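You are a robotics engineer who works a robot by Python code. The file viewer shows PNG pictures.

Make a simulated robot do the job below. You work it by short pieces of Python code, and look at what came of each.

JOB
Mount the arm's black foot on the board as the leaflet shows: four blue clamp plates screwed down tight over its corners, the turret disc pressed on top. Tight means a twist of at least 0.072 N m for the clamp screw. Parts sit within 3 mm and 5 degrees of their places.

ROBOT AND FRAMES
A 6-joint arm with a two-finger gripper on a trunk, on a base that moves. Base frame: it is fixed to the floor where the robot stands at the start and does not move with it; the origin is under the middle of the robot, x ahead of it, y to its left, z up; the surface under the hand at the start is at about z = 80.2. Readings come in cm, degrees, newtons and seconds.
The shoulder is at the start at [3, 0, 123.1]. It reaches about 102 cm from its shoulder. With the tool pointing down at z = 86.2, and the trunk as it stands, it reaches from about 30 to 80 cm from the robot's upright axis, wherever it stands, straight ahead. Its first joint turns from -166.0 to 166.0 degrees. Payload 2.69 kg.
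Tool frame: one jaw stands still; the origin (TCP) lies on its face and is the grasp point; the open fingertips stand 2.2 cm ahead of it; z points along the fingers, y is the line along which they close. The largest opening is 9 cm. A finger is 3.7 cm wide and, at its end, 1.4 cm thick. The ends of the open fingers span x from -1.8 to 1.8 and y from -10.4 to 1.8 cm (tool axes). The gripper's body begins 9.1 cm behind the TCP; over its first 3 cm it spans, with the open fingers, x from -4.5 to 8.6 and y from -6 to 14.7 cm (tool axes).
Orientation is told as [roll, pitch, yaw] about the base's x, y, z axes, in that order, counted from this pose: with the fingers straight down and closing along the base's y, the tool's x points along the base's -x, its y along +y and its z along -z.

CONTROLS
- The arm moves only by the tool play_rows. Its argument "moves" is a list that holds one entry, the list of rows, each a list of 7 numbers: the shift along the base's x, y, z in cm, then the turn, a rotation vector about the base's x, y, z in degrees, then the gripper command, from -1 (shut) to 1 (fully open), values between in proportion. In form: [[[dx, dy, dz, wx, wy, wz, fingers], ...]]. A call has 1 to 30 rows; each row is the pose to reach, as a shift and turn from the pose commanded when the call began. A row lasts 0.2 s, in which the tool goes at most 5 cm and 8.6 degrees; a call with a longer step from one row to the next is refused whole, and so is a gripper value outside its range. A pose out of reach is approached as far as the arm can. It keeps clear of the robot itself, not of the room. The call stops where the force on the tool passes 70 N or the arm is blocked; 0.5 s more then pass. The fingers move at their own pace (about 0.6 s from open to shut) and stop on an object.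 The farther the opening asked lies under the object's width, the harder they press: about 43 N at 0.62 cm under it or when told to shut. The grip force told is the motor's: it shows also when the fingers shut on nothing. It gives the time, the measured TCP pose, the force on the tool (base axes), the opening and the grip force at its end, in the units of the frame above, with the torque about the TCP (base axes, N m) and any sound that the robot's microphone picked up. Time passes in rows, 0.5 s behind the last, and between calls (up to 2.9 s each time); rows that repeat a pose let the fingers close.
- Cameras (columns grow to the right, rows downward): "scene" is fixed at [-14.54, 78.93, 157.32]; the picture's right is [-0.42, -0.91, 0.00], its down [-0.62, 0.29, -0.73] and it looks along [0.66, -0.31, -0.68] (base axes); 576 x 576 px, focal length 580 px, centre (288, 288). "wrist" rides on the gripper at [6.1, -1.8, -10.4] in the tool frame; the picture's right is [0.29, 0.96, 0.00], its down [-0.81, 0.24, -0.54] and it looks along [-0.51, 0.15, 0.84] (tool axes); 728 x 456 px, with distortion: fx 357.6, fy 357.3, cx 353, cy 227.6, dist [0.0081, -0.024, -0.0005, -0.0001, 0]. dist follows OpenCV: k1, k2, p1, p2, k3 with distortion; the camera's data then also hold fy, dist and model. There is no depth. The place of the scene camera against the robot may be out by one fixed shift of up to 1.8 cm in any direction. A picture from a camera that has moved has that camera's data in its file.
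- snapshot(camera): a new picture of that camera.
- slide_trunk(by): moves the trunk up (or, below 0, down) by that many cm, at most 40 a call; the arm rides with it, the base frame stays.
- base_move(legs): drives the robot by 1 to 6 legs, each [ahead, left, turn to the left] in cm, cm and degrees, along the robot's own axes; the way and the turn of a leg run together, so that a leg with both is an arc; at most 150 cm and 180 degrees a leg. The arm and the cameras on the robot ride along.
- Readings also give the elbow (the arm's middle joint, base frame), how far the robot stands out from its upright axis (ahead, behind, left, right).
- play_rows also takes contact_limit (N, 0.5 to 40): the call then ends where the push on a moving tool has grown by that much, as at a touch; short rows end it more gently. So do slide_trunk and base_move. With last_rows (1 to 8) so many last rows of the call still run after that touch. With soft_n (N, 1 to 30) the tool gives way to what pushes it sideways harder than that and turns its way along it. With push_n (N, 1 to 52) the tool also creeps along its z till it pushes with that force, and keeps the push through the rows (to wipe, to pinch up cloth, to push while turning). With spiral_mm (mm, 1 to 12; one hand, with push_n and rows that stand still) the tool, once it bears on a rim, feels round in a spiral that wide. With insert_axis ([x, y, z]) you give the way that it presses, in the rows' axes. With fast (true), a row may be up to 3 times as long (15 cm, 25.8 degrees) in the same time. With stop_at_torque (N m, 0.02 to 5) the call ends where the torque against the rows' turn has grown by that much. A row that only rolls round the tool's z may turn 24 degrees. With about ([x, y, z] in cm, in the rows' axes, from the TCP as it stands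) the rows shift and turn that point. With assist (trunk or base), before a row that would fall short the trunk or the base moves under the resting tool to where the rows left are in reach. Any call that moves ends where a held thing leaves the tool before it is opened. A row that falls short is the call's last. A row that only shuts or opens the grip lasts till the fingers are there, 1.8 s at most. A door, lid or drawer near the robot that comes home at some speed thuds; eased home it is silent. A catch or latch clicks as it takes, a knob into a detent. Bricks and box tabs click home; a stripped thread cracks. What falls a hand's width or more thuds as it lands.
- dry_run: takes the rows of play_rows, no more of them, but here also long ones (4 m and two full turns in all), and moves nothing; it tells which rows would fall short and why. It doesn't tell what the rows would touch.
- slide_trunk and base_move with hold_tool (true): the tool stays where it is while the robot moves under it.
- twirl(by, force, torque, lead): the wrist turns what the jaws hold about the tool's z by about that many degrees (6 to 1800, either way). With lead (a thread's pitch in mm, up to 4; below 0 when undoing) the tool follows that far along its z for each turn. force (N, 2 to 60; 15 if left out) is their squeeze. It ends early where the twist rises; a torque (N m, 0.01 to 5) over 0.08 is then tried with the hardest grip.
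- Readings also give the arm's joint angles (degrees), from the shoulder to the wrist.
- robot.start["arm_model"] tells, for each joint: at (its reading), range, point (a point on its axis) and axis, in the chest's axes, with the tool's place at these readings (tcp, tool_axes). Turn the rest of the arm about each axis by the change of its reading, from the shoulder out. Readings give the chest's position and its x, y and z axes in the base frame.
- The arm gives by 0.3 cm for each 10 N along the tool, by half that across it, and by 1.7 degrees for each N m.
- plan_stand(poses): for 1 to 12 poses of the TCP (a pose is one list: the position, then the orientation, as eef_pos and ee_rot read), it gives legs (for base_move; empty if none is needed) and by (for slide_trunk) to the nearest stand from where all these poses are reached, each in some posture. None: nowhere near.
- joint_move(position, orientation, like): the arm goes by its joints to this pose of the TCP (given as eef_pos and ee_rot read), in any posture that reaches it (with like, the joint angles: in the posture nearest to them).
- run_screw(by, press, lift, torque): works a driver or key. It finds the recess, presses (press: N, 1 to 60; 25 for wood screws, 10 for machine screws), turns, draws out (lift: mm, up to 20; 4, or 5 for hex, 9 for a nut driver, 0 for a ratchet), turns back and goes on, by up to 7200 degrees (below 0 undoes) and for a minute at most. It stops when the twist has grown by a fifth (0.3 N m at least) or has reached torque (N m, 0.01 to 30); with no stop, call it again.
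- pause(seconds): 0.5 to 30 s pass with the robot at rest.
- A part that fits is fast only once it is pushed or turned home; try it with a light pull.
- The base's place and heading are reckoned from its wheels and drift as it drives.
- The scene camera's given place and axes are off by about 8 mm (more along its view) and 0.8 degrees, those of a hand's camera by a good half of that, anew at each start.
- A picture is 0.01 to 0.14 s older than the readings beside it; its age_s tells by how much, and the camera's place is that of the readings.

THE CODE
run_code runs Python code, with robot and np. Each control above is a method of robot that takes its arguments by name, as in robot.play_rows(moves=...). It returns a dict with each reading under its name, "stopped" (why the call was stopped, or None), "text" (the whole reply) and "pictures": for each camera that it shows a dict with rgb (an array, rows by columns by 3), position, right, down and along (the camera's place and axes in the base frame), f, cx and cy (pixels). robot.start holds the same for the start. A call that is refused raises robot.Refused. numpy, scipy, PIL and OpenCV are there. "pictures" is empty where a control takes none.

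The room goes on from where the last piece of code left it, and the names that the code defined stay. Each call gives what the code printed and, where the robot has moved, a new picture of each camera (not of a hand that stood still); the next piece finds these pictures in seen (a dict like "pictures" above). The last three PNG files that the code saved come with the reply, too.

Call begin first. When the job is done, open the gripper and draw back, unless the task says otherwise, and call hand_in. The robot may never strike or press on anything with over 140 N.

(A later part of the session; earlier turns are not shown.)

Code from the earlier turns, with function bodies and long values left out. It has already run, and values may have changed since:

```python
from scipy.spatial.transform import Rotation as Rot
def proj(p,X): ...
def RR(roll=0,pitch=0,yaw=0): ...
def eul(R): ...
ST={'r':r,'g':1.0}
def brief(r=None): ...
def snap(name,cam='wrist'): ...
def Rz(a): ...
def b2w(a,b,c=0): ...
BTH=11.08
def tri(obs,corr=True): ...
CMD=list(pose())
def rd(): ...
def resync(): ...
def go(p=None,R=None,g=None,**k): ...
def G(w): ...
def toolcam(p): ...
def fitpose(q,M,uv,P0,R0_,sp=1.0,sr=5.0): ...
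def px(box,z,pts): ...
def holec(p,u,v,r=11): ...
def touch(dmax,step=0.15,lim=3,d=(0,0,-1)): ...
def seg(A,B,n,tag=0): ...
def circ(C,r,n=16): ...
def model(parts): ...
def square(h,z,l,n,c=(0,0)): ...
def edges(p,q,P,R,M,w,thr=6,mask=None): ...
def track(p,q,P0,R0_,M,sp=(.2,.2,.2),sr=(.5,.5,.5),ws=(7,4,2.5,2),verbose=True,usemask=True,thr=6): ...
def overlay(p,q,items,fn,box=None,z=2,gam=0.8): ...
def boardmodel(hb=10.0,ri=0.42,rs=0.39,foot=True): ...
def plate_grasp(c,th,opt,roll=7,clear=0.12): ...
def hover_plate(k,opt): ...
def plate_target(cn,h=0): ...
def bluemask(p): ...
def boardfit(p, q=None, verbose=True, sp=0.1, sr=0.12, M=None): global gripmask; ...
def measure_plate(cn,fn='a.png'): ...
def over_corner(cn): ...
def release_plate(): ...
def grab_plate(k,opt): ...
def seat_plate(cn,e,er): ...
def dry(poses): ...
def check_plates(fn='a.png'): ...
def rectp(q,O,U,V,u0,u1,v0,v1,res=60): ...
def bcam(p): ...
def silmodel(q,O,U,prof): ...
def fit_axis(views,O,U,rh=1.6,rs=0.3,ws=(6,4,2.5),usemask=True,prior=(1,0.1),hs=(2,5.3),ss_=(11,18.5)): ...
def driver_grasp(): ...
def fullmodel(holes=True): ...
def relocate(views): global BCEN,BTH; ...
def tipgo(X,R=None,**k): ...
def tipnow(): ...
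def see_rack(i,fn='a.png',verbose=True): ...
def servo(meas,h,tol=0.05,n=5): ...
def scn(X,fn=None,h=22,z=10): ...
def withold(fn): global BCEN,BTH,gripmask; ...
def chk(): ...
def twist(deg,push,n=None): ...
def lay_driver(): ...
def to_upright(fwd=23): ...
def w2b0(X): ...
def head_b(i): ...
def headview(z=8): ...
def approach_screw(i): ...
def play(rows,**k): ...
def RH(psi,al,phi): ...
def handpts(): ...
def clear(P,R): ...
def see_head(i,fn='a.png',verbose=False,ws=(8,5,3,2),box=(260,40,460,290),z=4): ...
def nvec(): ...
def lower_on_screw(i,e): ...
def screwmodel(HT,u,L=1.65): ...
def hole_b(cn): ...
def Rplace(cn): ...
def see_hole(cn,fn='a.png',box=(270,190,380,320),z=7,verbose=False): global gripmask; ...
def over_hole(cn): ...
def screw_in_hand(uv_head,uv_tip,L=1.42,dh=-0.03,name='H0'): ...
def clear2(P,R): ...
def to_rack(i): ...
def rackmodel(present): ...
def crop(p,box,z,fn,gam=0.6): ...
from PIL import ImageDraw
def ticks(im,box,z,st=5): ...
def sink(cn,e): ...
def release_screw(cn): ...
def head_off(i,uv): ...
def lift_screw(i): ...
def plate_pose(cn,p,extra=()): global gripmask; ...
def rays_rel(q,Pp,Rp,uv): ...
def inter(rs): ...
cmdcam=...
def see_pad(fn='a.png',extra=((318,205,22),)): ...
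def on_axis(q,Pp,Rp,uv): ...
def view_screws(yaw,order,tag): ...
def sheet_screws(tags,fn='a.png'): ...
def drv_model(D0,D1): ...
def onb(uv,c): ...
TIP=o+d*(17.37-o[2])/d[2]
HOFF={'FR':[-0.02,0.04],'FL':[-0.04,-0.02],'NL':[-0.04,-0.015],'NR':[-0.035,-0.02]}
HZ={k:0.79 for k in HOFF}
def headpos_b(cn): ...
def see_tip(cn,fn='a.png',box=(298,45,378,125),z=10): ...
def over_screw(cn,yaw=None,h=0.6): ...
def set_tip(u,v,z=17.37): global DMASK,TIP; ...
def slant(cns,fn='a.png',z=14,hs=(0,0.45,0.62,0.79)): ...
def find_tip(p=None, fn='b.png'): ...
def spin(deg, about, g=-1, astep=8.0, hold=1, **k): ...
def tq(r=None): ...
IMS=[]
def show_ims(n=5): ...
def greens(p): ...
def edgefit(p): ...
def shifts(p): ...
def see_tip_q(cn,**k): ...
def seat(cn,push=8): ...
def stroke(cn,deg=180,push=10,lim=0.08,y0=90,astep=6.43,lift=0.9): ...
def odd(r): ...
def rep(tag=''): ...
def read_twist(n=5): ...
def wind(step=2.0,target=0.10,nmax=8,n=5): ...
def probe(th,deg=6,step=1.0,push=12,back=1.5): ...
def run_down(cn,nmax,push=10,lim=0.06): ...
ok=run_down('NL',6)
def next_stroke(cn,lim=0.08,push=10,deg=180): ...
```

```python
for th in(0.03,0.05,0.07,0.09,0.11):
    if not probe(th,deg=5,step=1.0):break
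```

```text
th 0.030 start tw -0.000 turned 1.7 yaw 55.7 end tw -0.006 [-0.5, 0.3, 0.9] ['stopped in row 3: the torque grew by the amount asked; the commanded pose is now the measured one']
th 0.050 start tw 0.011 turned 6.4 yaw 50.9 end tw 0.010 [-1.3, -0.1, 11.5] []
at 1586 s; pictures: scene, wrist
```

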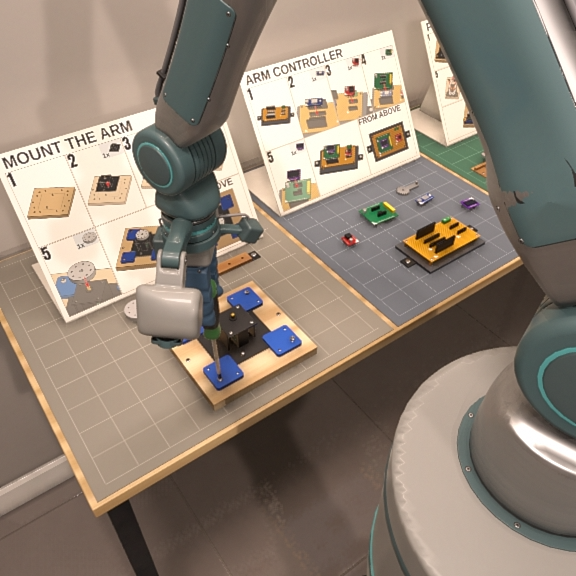

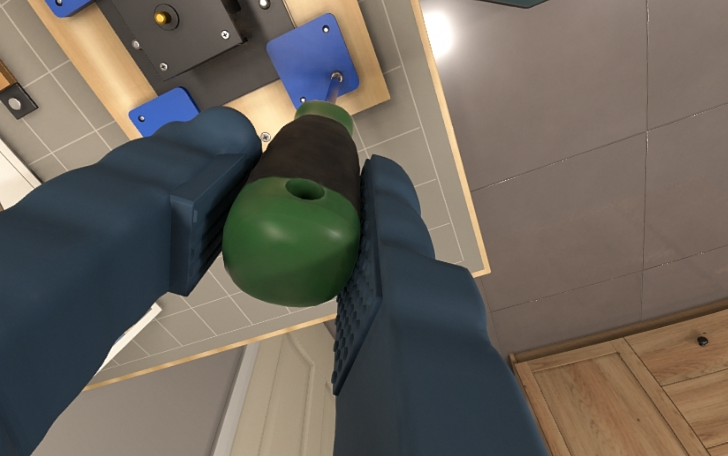

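```python
print([k for k in ST['r'].keys()])
LOG=[]
def upd(r):
    ST['r']=r
    o=[l for l in odd(r) if not l.startswith(('joints','stopped in row'))]
    if o:LOG.append((r['time_s'],o));print('NOTE',r['time_s'],o)
    return r
r=upd(robot.play_rows(moves=[[[0,0,z,0,0,0,-1] for z in(0.3,0.6,1.0,1.5,2.5)]]));resync();rep('up')
r=tipgo(b2w(-9,9,3.5),step=1,hold=2);p=snap('cr');q=cmdcam(p);c=proj(q,b2w(*headpos_b('NL')))[0];bx=(int(c[0])-15,int(c[1])-15,int(c[0])+15,int(c[1])+15)
im=crop(p,bx,24,None,0.8);d=ImageDraw.Draw(im)
for an in range(4):
    v=Rz(50.9+90*an)[:,0];u=proj(q,b2w(*(headpos_b('NL')+v*0.6)))[0];x,y=(u-np.array(bx[:2])+.5)*24;d.ellipse([x-5,y-5,x+5,y+5],fill=(255,0,0))
im.save('b.png')
r=tipgo(b2w(-9,16,4),RR(0,0,BTH),step=1.5,astep=6)
R=RR(-28,0,BTH);X=b2w(-5,19.5,0.8);print(clear(X-R@TIP,R));dry([(X-R@TIP,R)])
r=tipgo(X+[0,0,2],R,step=1.5,astep=4);r=tipgo(X,step=1,hold=2,contact_limit=4);slant(['NL','FL'],z=24)
```

```text
['stopped', 'text', 'time_s', 'eef_pos', 'ee_rot', 'wrist_force', 'ft_torque', 'grip_width', 'grip_force', 'joint angles', 'elbow', "joints allow a turn about the tool's z of", 'trunk travel left (down, up)', 'robot x, y, heading', 'stands out', 'chest position', 'chest axes', 'pictures']
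up yaw 51.0 tip [-0.04 -0.02  2.22] F [-0.7, 1.1, -1.3] T [0.0, 0.05, 0.02] tw 0.019 []
Traceback (most recent call last):
  File "code189", line 16, in <module>
    R=RR(-28,0,BTH);X=b2w(-5,19.5,0.8);print(clear(X-R@TIP,R));dry([(X-R@TIP,R)])
                                             ~~~~~^^^^^^^^^^^
  File "code87", line 22, in clear
    leaf=((21.107+(L[:,2]+1.162)*0.575-L[:,0])*0.867)[(L[:,1]<25)&(L[:,1]>-22)].min()
ValueError: zero-size array to reduction operation minimum which has no identity
at 1591 s; pictures: scene, wrist, b.png
```

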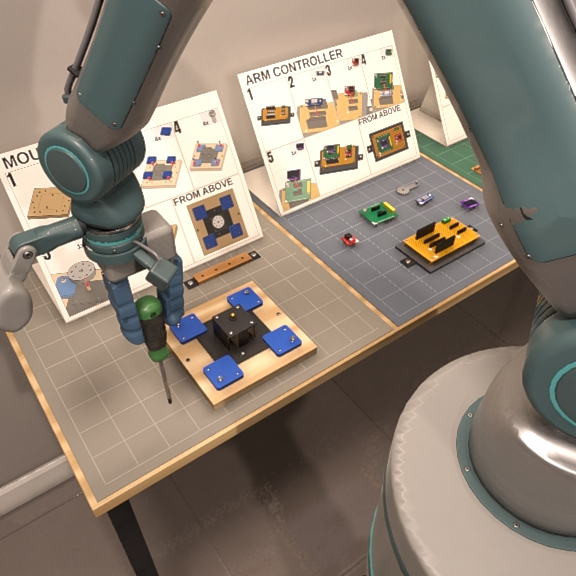

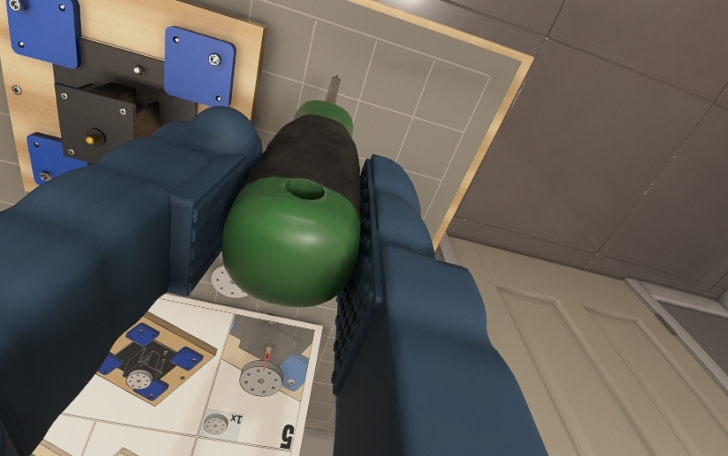

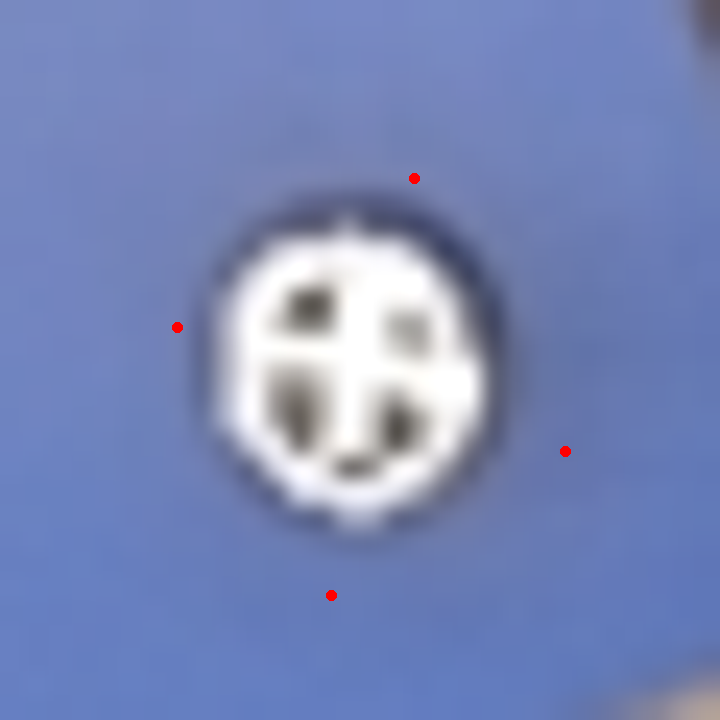

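```python
find_tip(fn='b.png')
R=RR(-25,0,BTH);X=b2w(-7,17.5,0.5);dry([(X-R@TIP,R)])
r=tipgo(X+[0,0,2],R,step=1.5,astep=4);r=tipgo(X,step=1,hold=2,contact_limit=4);slant(['NL','NR'],z=24)
```

```text
every row is in reach
track n 150 med 0.31 d [ 0.024 -0.095  0.045  0.024  0.062  0.164] sig [0.017 0.05  0.044 0.089 0.089 0.061]
at 1594 s; pictures: scene, wrist, b.png, a.png
```

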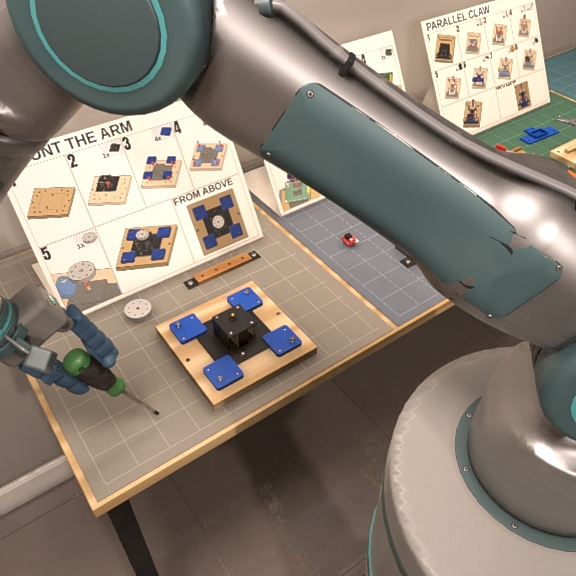

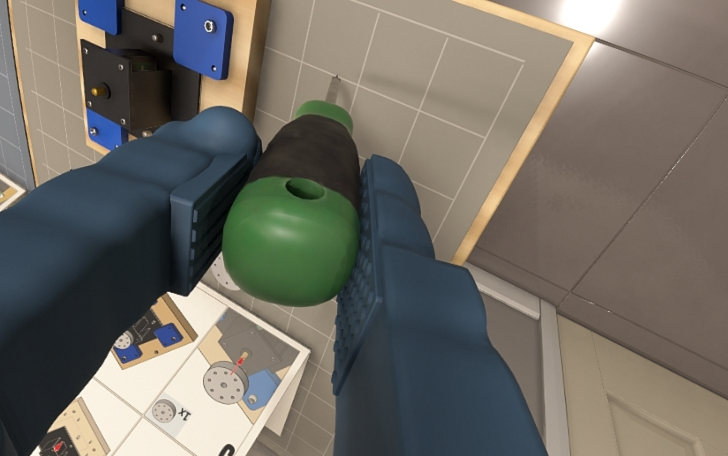

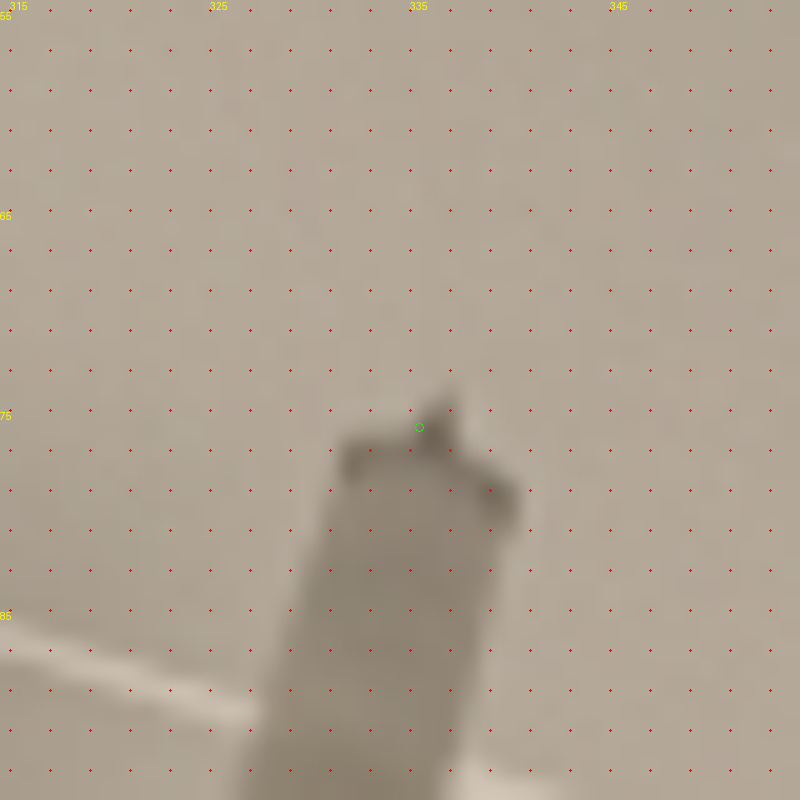

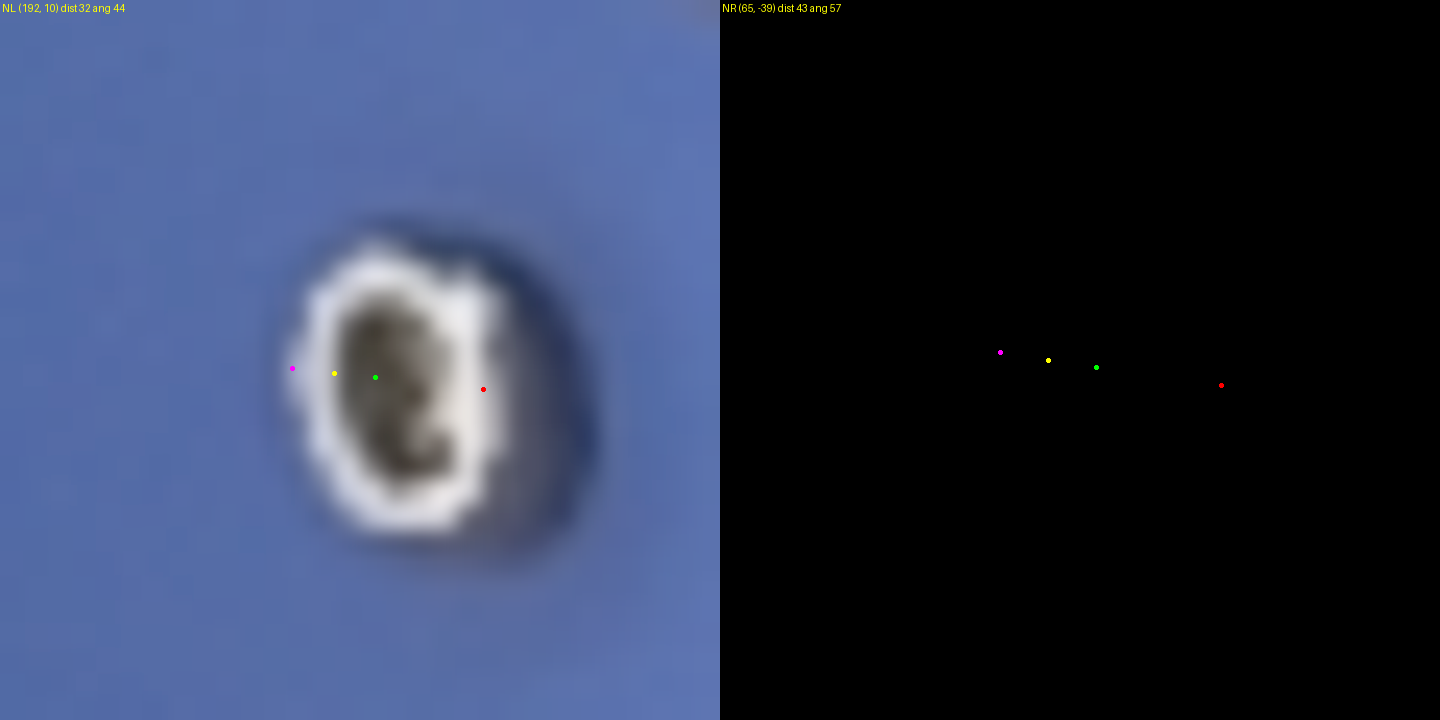

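```python
set_tip(335.9,77.2);HZ['NL']=0.40;HZ['FR']=0.40
r=tipgo(b2w(-7,17.5,4),step=1.5);r=tipgo(b2w(-7,12,4),RR(0,0,BTH),step=1.5,astep=4)
r=tipgo(b2w(-7,7,3.2),RR(0,0,BTH+51),step=1,astep=6)
seat('NL',12)
for k in range(3):
    if probe(0.06,deg=22,step=1.0):break
```

```text
TIP [ 0.878 -1.487 17.37 ]
press e=[0.05 0.   0.23] yaw 50.8 tip [-0.09 -0.    0.1 ] F [0.2, 0.27, 10.41] T [-0.03, -0.09, 0.0] tw -0.006 []
th 0.060 start tw -0.012 turned 0.5 yaw 51.6 end tw 0.001 [-0.1, 0.1, 0.1] ['stopped in row 3: the torque grew by the amount asked; the commanded pose is now the measured one']
at 1607 s; pictures: scene, wrist, a.png
```

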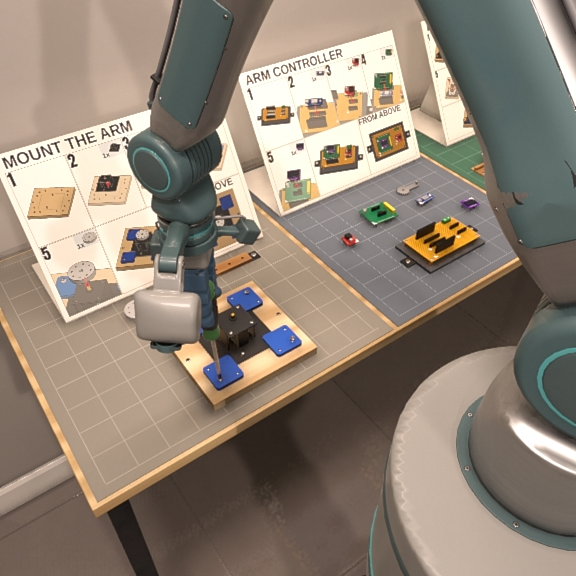

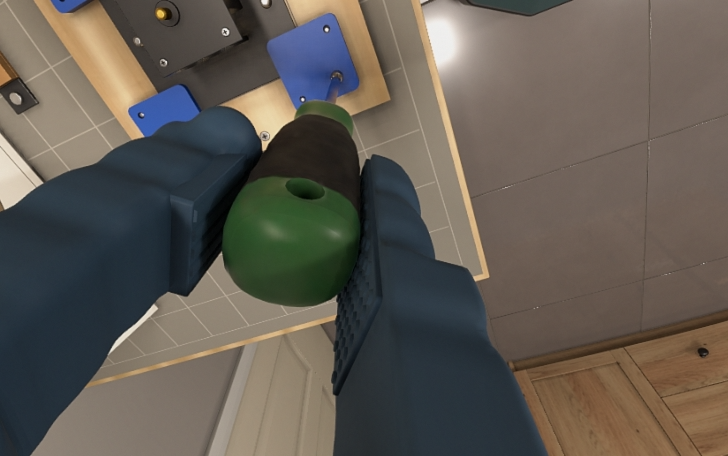

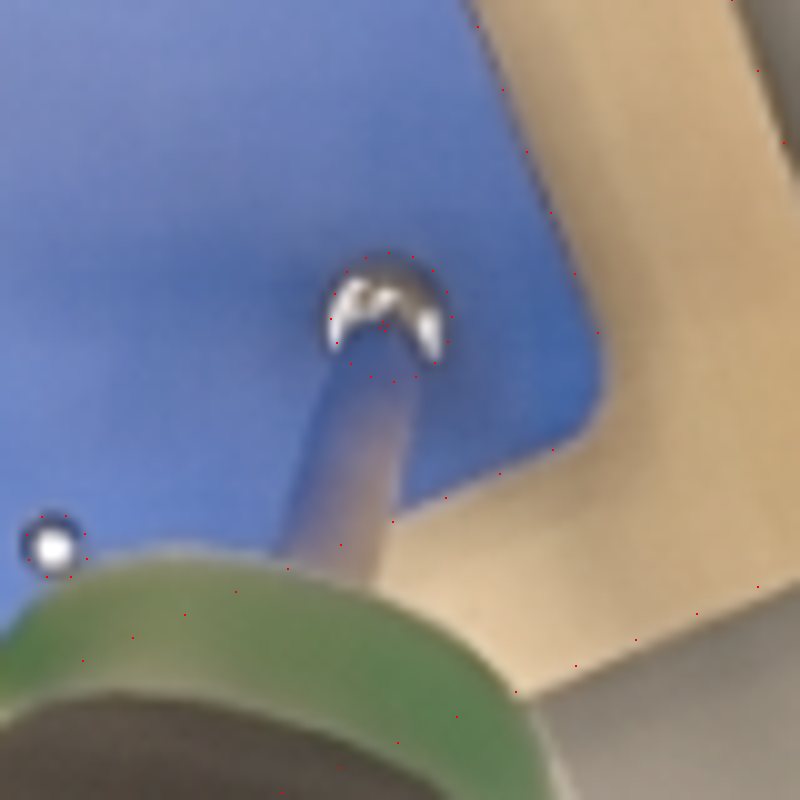

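```python
def wind2(step,nst,n=6,rows=1):
    out=[]
    for k in range(nst):
        ab=CMD[1]@TIP
        r=upd(robot.play_rows(moves=[[[0,0,0,0,0,-step*(i+1)/rows,-1] for i in range(rows)]],about=[float(x) for x in ab]));resync();f=tq(r)
        v=[];Fs=[]
        for i in range(n):
            r=upd(robot.play_rows(moves=[[[0,0,0,0,0,0,-1]]*2]));v.append(tq(r));Fs.append(r['mean force'])
        y=r['ee_rot'][2]-BTH;out.append([y,f,*v]);print('yaw %.1f first %.3f later %.3f'%(y,f,np.mean(v)),np.round(v,2),np.round(np.mean(Fs,0),1))
    return np.array(out)
r=upd(robot.play_rows(moves=[[[0,0,0,0,0,0,-1]]*8],push_n=12));resync();rep('press');print(read_twist(8))
A1=wind2(3,8,n=4);print(A1[:,1:].mean(0))
```

```text
press yaw 51.7 tip [ 0.07 -0.05  0.24] F [-0.62, 0.17, 9.83] T [-0.14, -0.04, 0.0] tw 0.009 []
(np.float64(0.02675755487699627), np.float64(0.008286271007452753), array([-0.621,  0.115, 11.22 ]), [])
yaw 48.7 first 0.065 later 0.025 [ 0.01  0.06  0.03 -0.  ] [-1.2  0.6 11.5]
yaw 45.7 first 0.078 later 0.008 [-0.02  0.    0.03  0.02] [-1.1  0.7 11.2]
yaw 42.7 first 0.088 later 0.047 [0.06 0.04 0.07 0.02] [-0.7  1.  11. ]
yaw 39.5 first 0.066 later 0.025 [ 0.05  0.03 -0.    0.03] [-1.   0.5 11.2]
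yaw 36.7 first 0.114 later 0.042 [0.02 0.06 0.09 0.01] [-0.8  1.2 11.3]
yaw 33.5 first 0.041 later 0.053 [0.07 0.07 0.01 0.06] [-0.5  0.3 10.7]
yaw 30.9 first 0.106 later 0.069 [0.08 0.08 0.09 0.03] [-0.4  0.5 11.2]
yaw 27.8 first 0.172 later 0.042 [ 0.06 -0.01  0.04  0.08] [ 0.   0.6 11.2]
[0.091 0.041 0.041 0.044 0.03 ]
at 1634 s; pictures: scene, wrist
```

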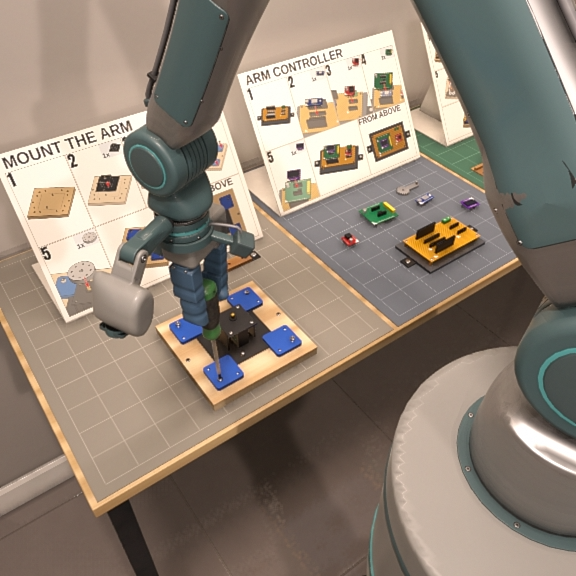

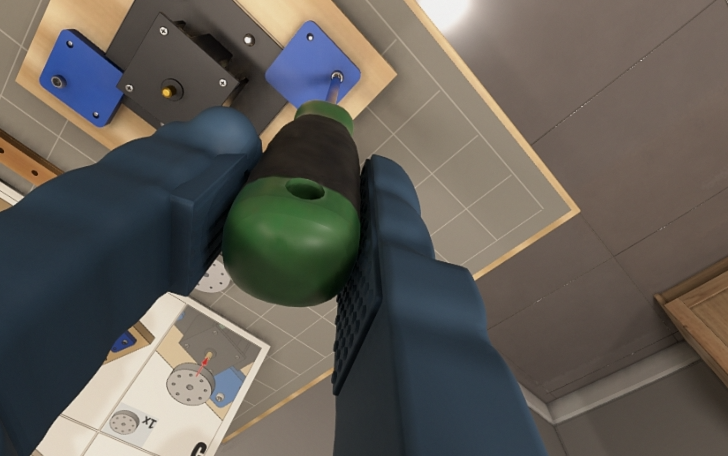

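```python
A2=wind2(3,2,n=1);print(LOG)
```

```text
yaw 24.8 first 0.121 later 0.106 [0.11] [-0.9  0.9 11.8]
yaw 21.9 first 0.154 later 0.060 [0.06] [-0.   0.4 11.8]
[]
at 1636 s; pictures: scene, wrist
```

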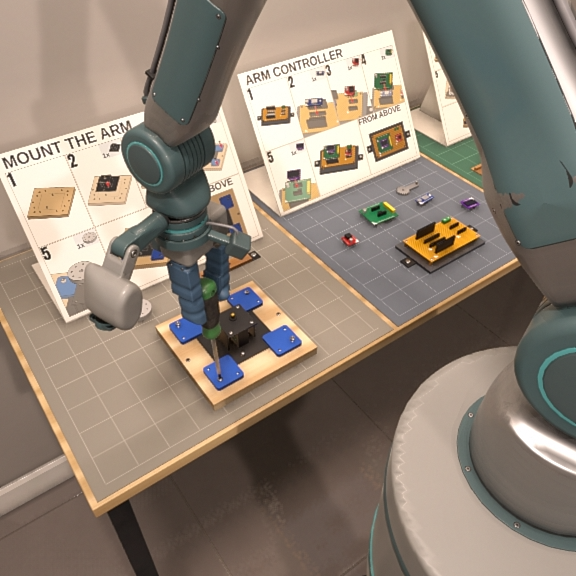

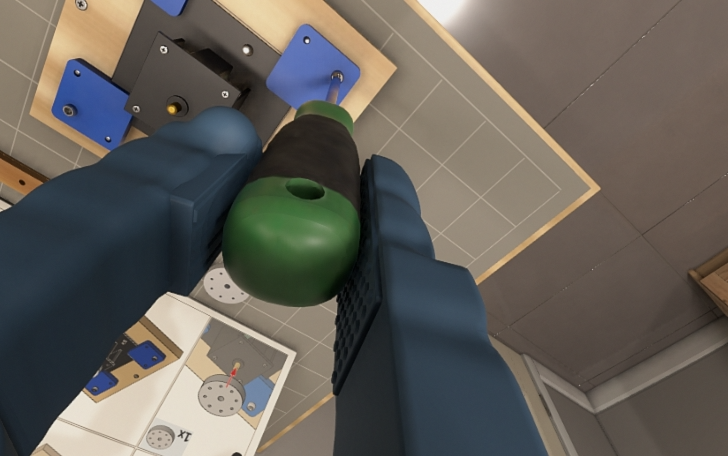

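```python
def out_of_screw():
    r=upd(robot.play_rows(moves=[[[0,0,z,0,0,0,-1] for z in(0.3,0.6,1.0,1.5,2.5)]]));resync();rep('up')
out_of_screw()
r=tipgo(b2w(-3,8.9,3.0),RR(0,0,BTH),step=1,hold=2);find_tip(fn='b.png')
CN='FL';e=over_screw('FL',h=0.5);brief();print(ST['r']['joint angles'])
for y in(145,90,0,-90,-125):
    R=RR(0,0,BTH+y);print(y,clear(b2w(*headpos_b('FL'))-R@TIP-[0,0,0.8],R))
```

```text
up yaw 21.3 tip [ 0.22 -0.12  2.24] F [-0.3, 0.3, -0.5] T [0.02, 0.04, -0.04] tw -0.034 []
tip-head [-0.083  0.069  1.685] n 126
tip-head [-0.096 -0.023  0.468] n 127
tip-head [-0.045 -0.032  0.496] n 127
tip-head [ 0.008 -0.029  0.515] n 125
t 1646.7 pos [54.86, 70.17, 101.23] rot [0.0, -0.1, 11.5] F [-0.6, 0.0, -1.1] T [-0.02, 0.02, -0.03] w 3.11 gf 35.1 stop None []
[-14.8, 43.4, 0.0, 93.3, 0.0, 43.0, 14.3]
145 leaflet 20.9 tower 16.1 board+plates 19.4 disc 21.0 driver 26.2 mat 21.9
90 leaflet 20.7 tower 16.2 board+plates 19.4 disc 21.0 driver 28.0 mat 21.9
0 leaflet 20.5 tower 15.3 board+plates 19.4 disc 21.2 driver 26.7 mat 21.9
-90 leaflet 12.1 tower 15.0 board+plates 19.4 disc 21.8 driver 26.2 mat 21.9
-125 leaflet 10.9 tower 15.2 board+plates 19.4 disc 21.9 driver 27.1 mat 21.9
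at 1647 s; pictures: scene, wrist, b.png, a.png
```

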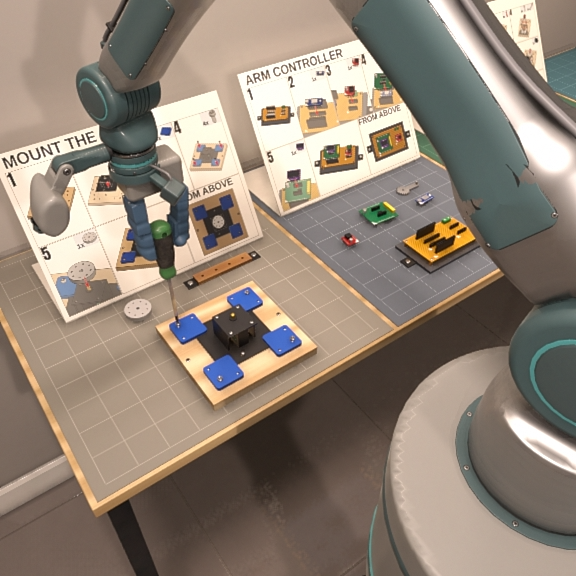

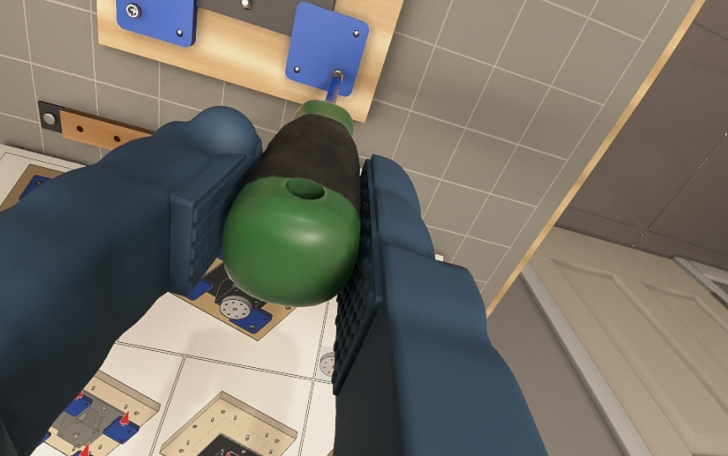

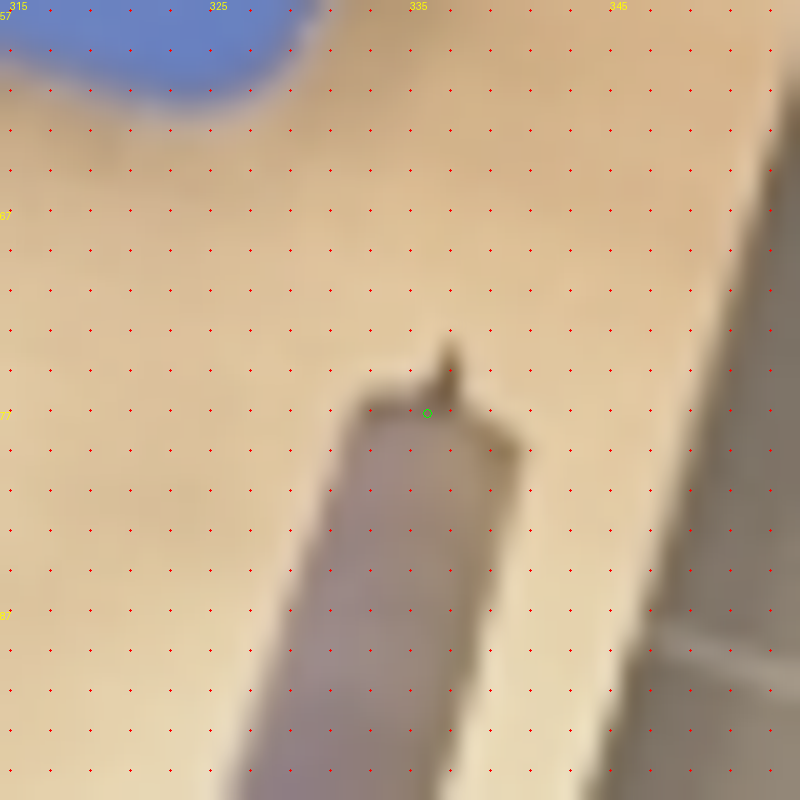

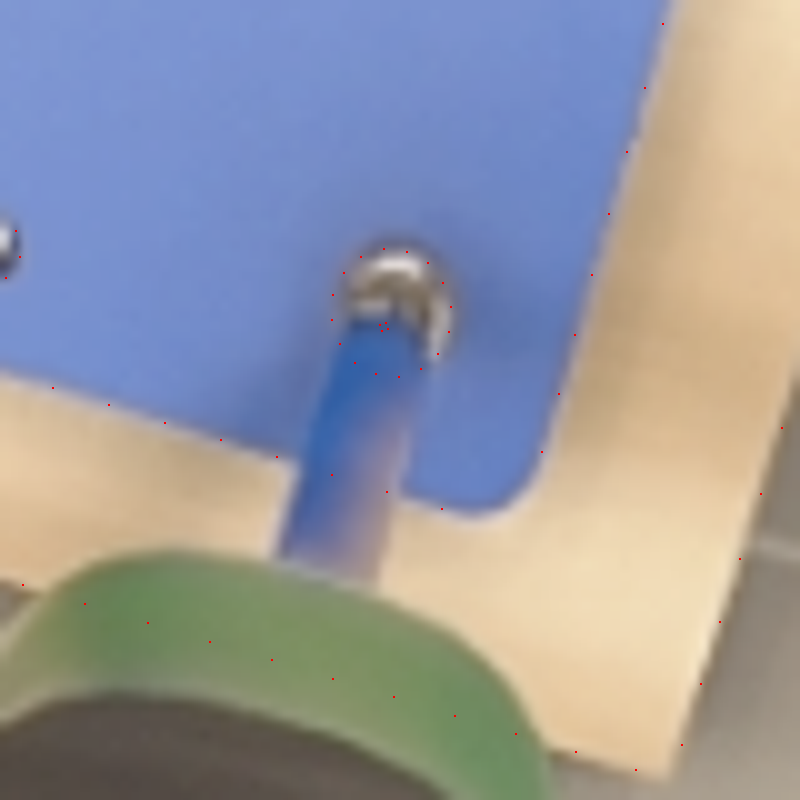

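```python
set_tip(336.2,76.8);HOFF['FL']=[-0.06,0.03]
for k in range(2):
    r=stroke('FL',push=7,lift=0.9 if k else 0.2,lim=0.07)
    if r['stopped']:break
HOFF['FL']=[-0.03,0.02]
if not r['stopped']:print(run_down('FL',4,lim=0.07))
find_tip(fn='b.png');show_ims(6);brief()
```

```text
TIP [ 0.909 -1.474 17.37 ]
press e=[0.05 0.01 0.28] yaw 89.9 tip [-0.23 -0.01  0.52] F [-0.04, -0.04, 4.58] T [-0.03, -0.09, 0.02] tw 0.021 []
turn yaw -89.8 tip [-0.07 -0.11  0.4 ] F [0.0, -0.81, 6.14] T [-0.08, 0.02, 0.0] tw -0.013 []
press e=[-0.01 -0.01  0.29] yaw 89.7 tip [-0.11  0.06  0.45] F [0.04, 0.22, 5.78] T [-0.04, -0.13, 0.02] tw 0.016 []
turn yaw -90.1 tip [-0.15 -0.06  0.46] F [0.27, -0.84, 5.97] T [-0.11, 0.12, -0.01] tw -0.023 []
press e=[0.05 0.01 0.31] yaw 89.8 tip [-0.12  0.1   0.36] F [-0.56, -0.72, 8.87] T [-0.17, -0.04, 0.04] tw 0.055 []
turn yaw -90.2 tip [-0.01 -0.08  0.34] F [-0.51, -0.92, 8.84] T [-0.13, 0.21, -0.01] tw -0.029 []
press e=[-0.01  0.01  0.31] yaw 90.4 tip [-0.15  0.02  0.44] F [-0.97, -0.33, 8.74] T [-0.08, 0.01, -0.02] tw -0.010 []
turn yaw -89.9 tip [-0.08 -0.07  0.37] F [-0.17, -2.68, 9.75] T [-0.39, 0.16, 0.08] tw 0.035 []
press e=[-0.1   0.03  0.25] yaw 89.7 tip [-0.09 -0.02  0.3 ] F [-1.13, -0.44, 8.13] T [-0.11, 0.06, 0.01] tw 0.025 []
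turn yaw -89.8 tip [-0.12 -0.11  0.26] F [0.23, -0.18, 9.54] T [0.03, 0.0, -0.01] tw -0.011 []
press e=[0.1  0.04 0.28] yaw 89.5 tip [0.06 0.06 0.25] F [-0.64, -1.02, 8.35] T [-0.2, 0.04, -0.05] tw -0.029 []
turn yaw -90.2 tip [-0.16 -0.05  0.37] F [0.24, -0.59, 9.96] T [0.06, 0.26, 0.0] tw -0.009 []
False
t 1756.8 pos [56.0, 67.87, 100.44] rot [-0.7, 0.4, -78.7] F [-1.2, -0.5, 10.4] T [0.06, 0.26, 0.0] w 3.11 gf 34.7 stop None [('mean force', [0.24, -0.59, 9.96])]
at 1757 s; pictures: scene, wrist, b.png, a.png
```

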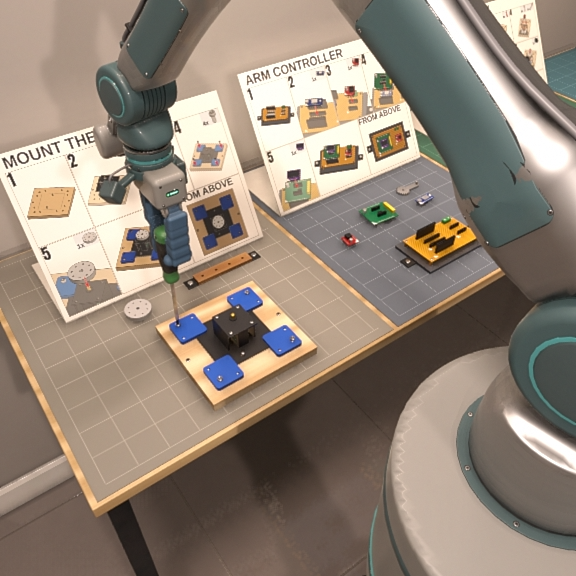

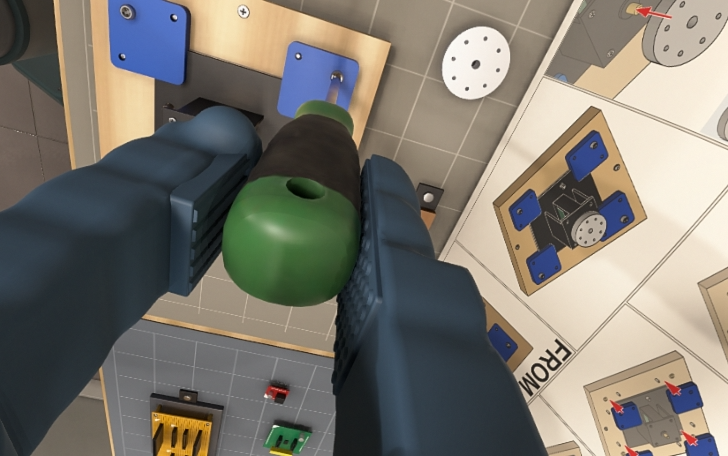

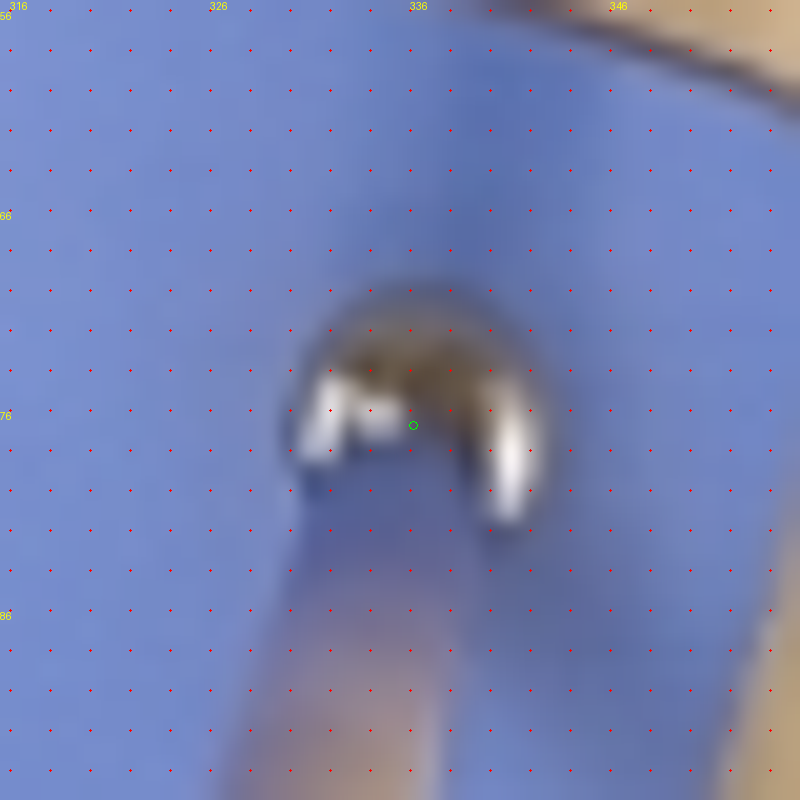

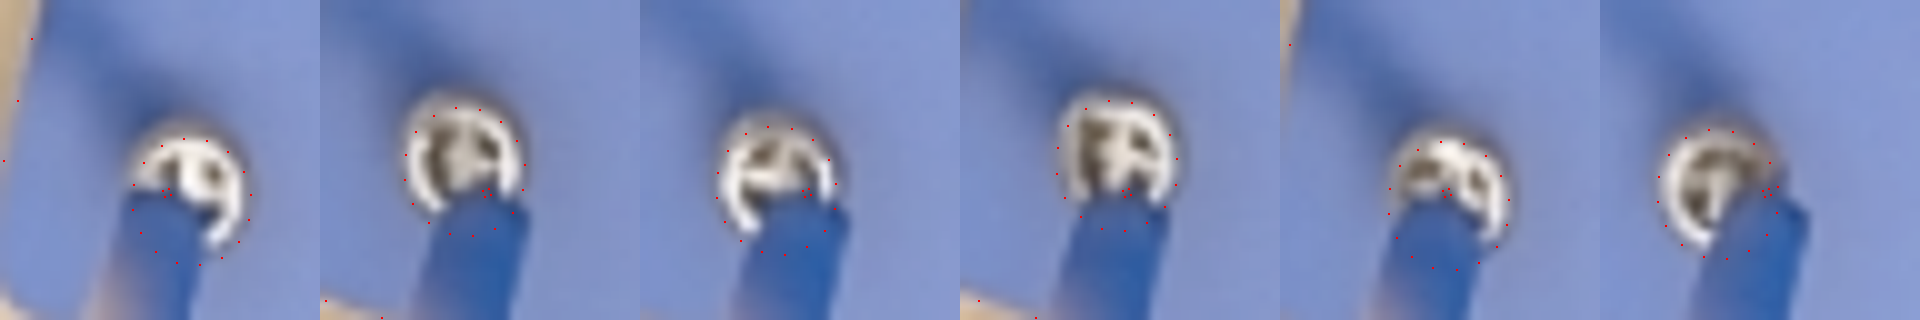

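```python
def level():
    P,R=rd();y=eul(R)[2];Rn=RR(0,0,y);t=np.degrees(np.arccos(-R[2,2]))
    if t>0.3:
        rv=Rot.from_matrix(Rn@R.T).as_rotvec(degrees=True)*0.8
        upd(robot.play_rows(moves=[[[0,0,0,*[float(x) for x in rv],-1]]],about=[float(x) for x in R@TIP]));resync()
def stroke(cn,deg=180,push=10,lim=0.08,y0=90,astep=6.43,lift=0.9):
    r=upd(robot.play_rows(moves=[[[0,0,lift*i/2,0,0,0,-1] for i in(1,2)]]));resync()
    d=(y0+BTH)-eul(CMD[1])[2];spin(d,TIP,astep=8.5);resync();level()
    e=see_tip_q(cn,z=10,box=(320,58,352,90));IMS.append(see_tip.im)
    seat(cn,push)
    r=spin(-deg,TIP,astep=astep,hold=2,push_n=push,stop_at_torque=lim);rep('turn');return r
def finish(nmax=14,target=0.115):
    r=upd(robot.play_rows(moves=[[[0,0,0,0,0,0,-1]]*8],push_n=12));resync();v=[]
    for k in range(nmax):
        if ST['r']['joint angles'][6]>152:print('joint limit near');break
        r=upd(robot.play_rows(moves=[[[0,0,0,0,0,-3,-1]]],about=[float(x) for x in CMD[1]@TIP]));resync();v.append(tq(r))
        print('yaw %.1f twist %.3f'%(r['ee_rot'][2]-BTH,v[-1]),r['wrist_force'])
        if len(v)>=3 and np.mean(v[-3:])>target:return True
        if len(v)>=2 and np.mean(v[-2:])>target+0.04:return True
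    return False
ok=run_down('FL',6,lim=0.07);print(ok)
if ok:print(finish())
find_tip(fn='b.png')
```

```text
press e=[-0.03  0.01  0.22] yaw 89.8 tip [-0.13 -0.01  0.35] F [-0.67, -1.27, 8.18] T [-0.31, 0.06, -0.04] tw -0.015 []
turn yaw -89.9 tip [-0.09 -0.04  0.21] F [-0.17, -1.35, 9.62] T [-0.12, 0.13, 0.02] tw -0.004 []
press e=[0.04 0.04 0.29] yaw 89.7 tip [-0.04  0.14  0.21] F [-1.04, -1.03, 8.32] T [-0.23, 0.05, 0.0] tw 0.023 []
turn yaw -90.1 tip [-0.13 -0.16  0.11] F [0.92, -1.06, 9.5] T [-0.11, 0.03, 0.0] tw -0.011 []
press e=[-0.05 -0.02  0.31] yaw 89.6 tip [-0.2   0.13  0.14] F [-0.86, -0.57, 7.84] T [-0.27, 0.04, -0.03] tw -0.015 []
turn yaw -89.7 tip [ 0.05 -0.09  0.18] F [-0.06, -0.68, 9.29] T [-0.05, 0.19, 0.01] tw -0.002 []
press e=[-0.06 -0.01  0.32] yaw 89.7 tip [-0.13  0.03  0.22] F [-0.08, -0.14, 8.23] T [-0.08, -0.12, -0.01] tw -0.007 []
turn yaw -77.0 tip [-0.18 -0.13  0.08] F [-0.5, -0.3, 1.6] T [-0.05, -0.02, 0.01] tw 0.004 ['stopped in row 27: the torque grew by the amount asked; the commanded pose is now the measured one']
True
yaw -80.4 twist 0.057 [0.1, -0.7, 13.0]
yaw -83.3 twist 0.043 [-1.4, -1.7, 10.8]
yaw -86.3 twist 0.020 [-0.6, -0.4, 10.3]
yaw -89.4 twist 0.022 [0.2, -0.5, 10.7]
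yaw -92.1 twist 0.042 [0.0, 0.1, 11.6]
yaw -95.1 twist 0.063 [0.0, -0.4, 12.4]
yaw -97.9 twist 0.068 [-1.2, -0.6, 11.3]
yaw -101.1 twist 0.080 [0.8, -0.5, 10.3]
yaw -104.1 twist 0.106 [0.2, -0.4, 10.0]
yaw -107.2 twist 0.081 [0.0, -0.6, 10.0]
yaw -110.2 twist 0.096 [0.2, -1.1, 10.1]
yaw -113.5 twist 0.024 [0.4, -0.9, 9.5]
yaw -115.9 twist 0.125 [-1.2, -0.5, 11.4]
yaw -119.0 twist 0.056 [-0.6, -1.2, 12.2]
False
at 1838 s; pictures: scene, wrist, a.png, b.png
```

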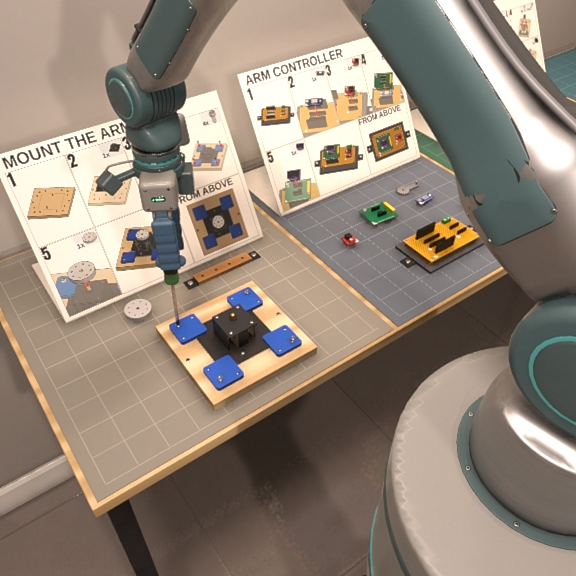

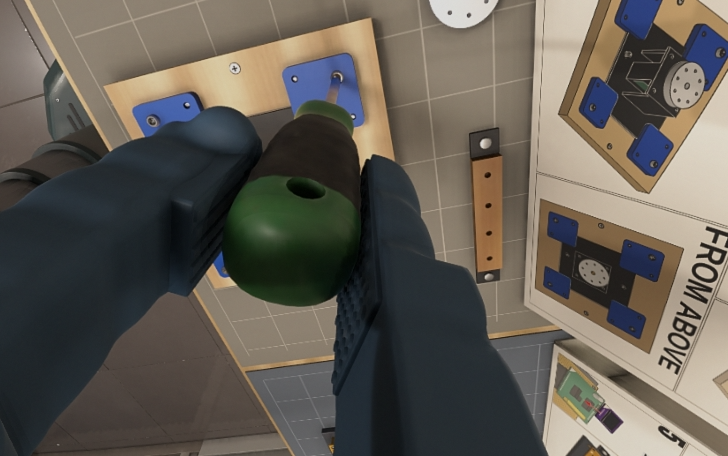

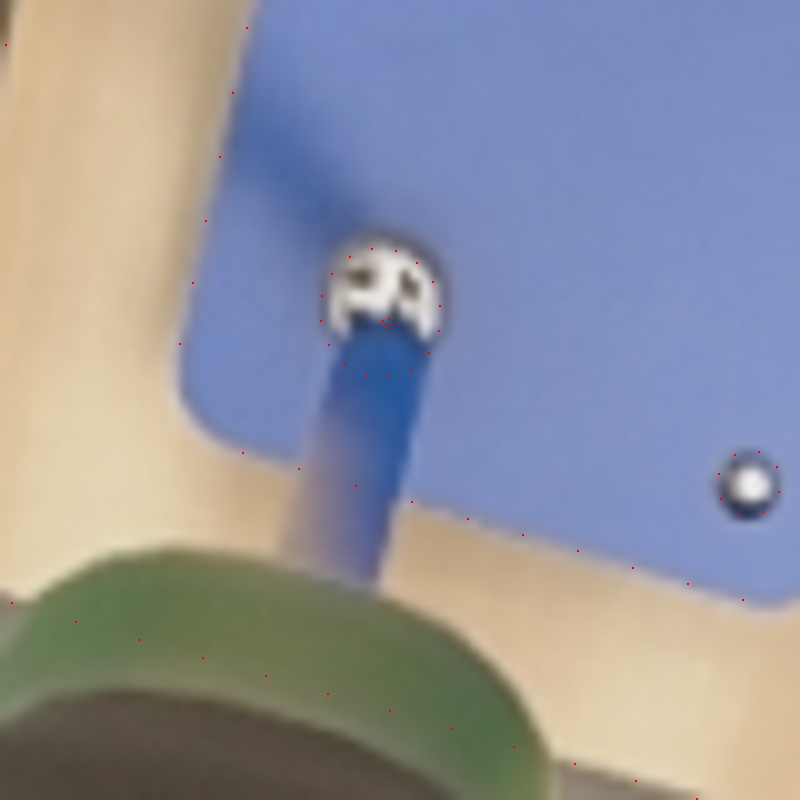

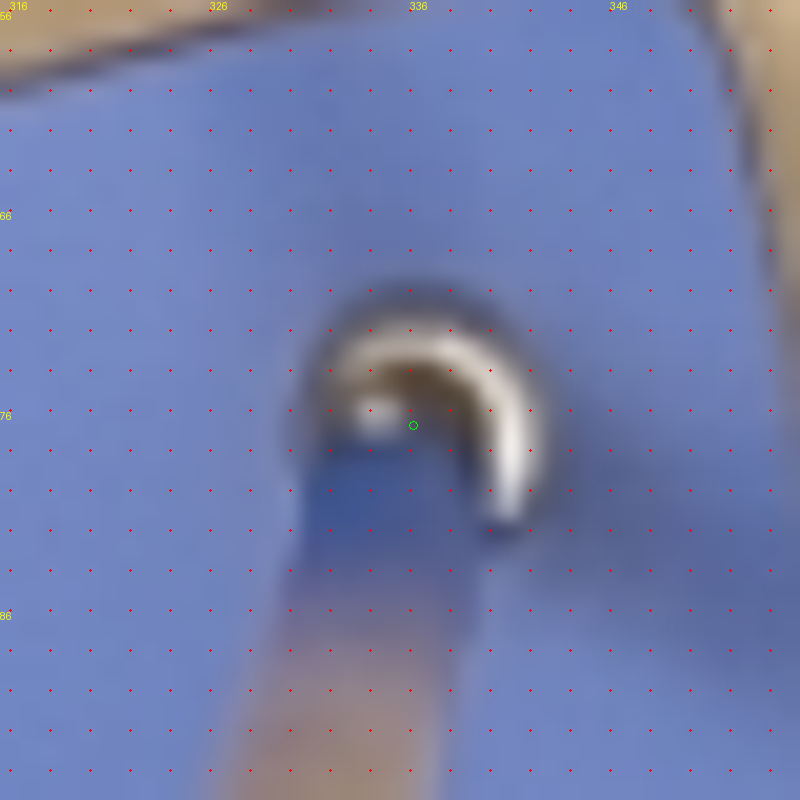

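```python
A3=wind2(3,2,n=1);print(LOG,ST['r']['joint angles'])
```

```text
yaw -122.0 first 0.125 later 0.131 [0.13] [ 0.1 -0.1 11.8]
yaw -125.2 first 0.132 later 0.064 [0.06] [ 0.1 -0.7 11.5]
[] [-11.3, 43.8, 0.0, 94.8, 1.3, 41.4, 135.1]
at 1840 s; pictures: scene, wrist
```

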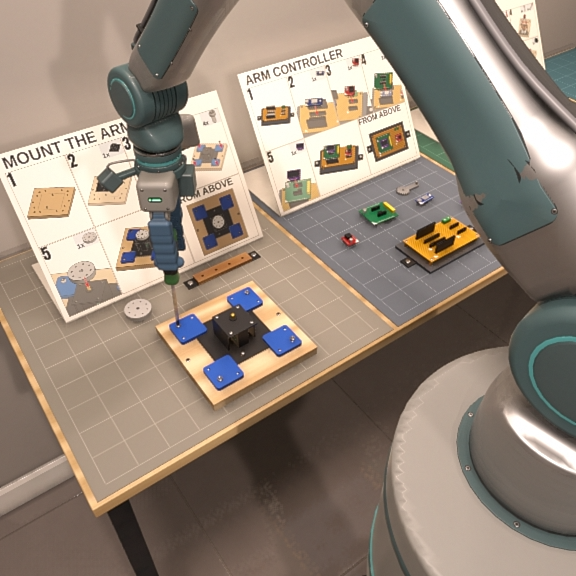

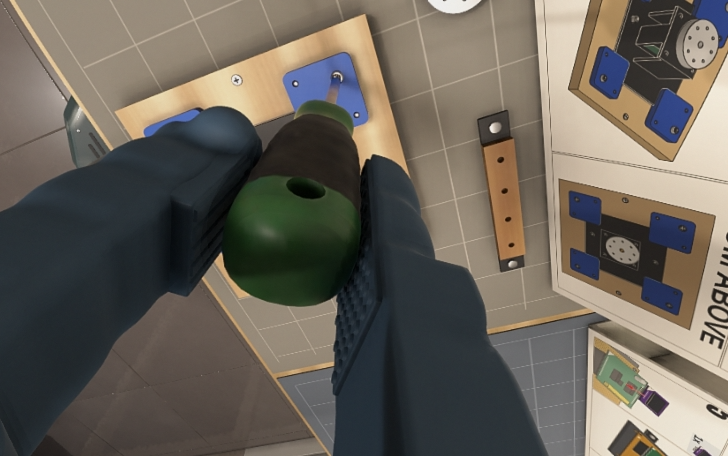

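```python
out_of_screw();HZ['FL']=0.4
r=tipgo(b2w(3,8.9,3.0),RR(0,0,BTH),step=1,hold=2);find_tip(fn='b.png')
CN='NR';e=over_screw('NR',h=0.5);brief();print(ST['r']['joint angles'])
```

```text
up yaw -125.3 tip [-0.11 -0.3   1.98] F [-0.1, 0.0, -0.2] T [0.03, 0.02, 0.0] tw -0.002 []
tip-head [0.035 0.159 1.659] n 217
tip-head [-0.052  0.128  0.541] n 213
tip-head [-0.006  0.02   0.385] n 212
t 1854.2 pos [43.96, 53.66, 101.17] rot [0.2, 0.1, 11.2] F [0.3, -0.5, -1.5] T [0.05, 0.03, -0.01] w 3.11 gf 34.7 stop None []
[-1.3, 29.0, 0.0, 124.0, 0.5, 27.0, 0.5]
at 1854 s; pictures: scene, wrist, b.png, a.png
```

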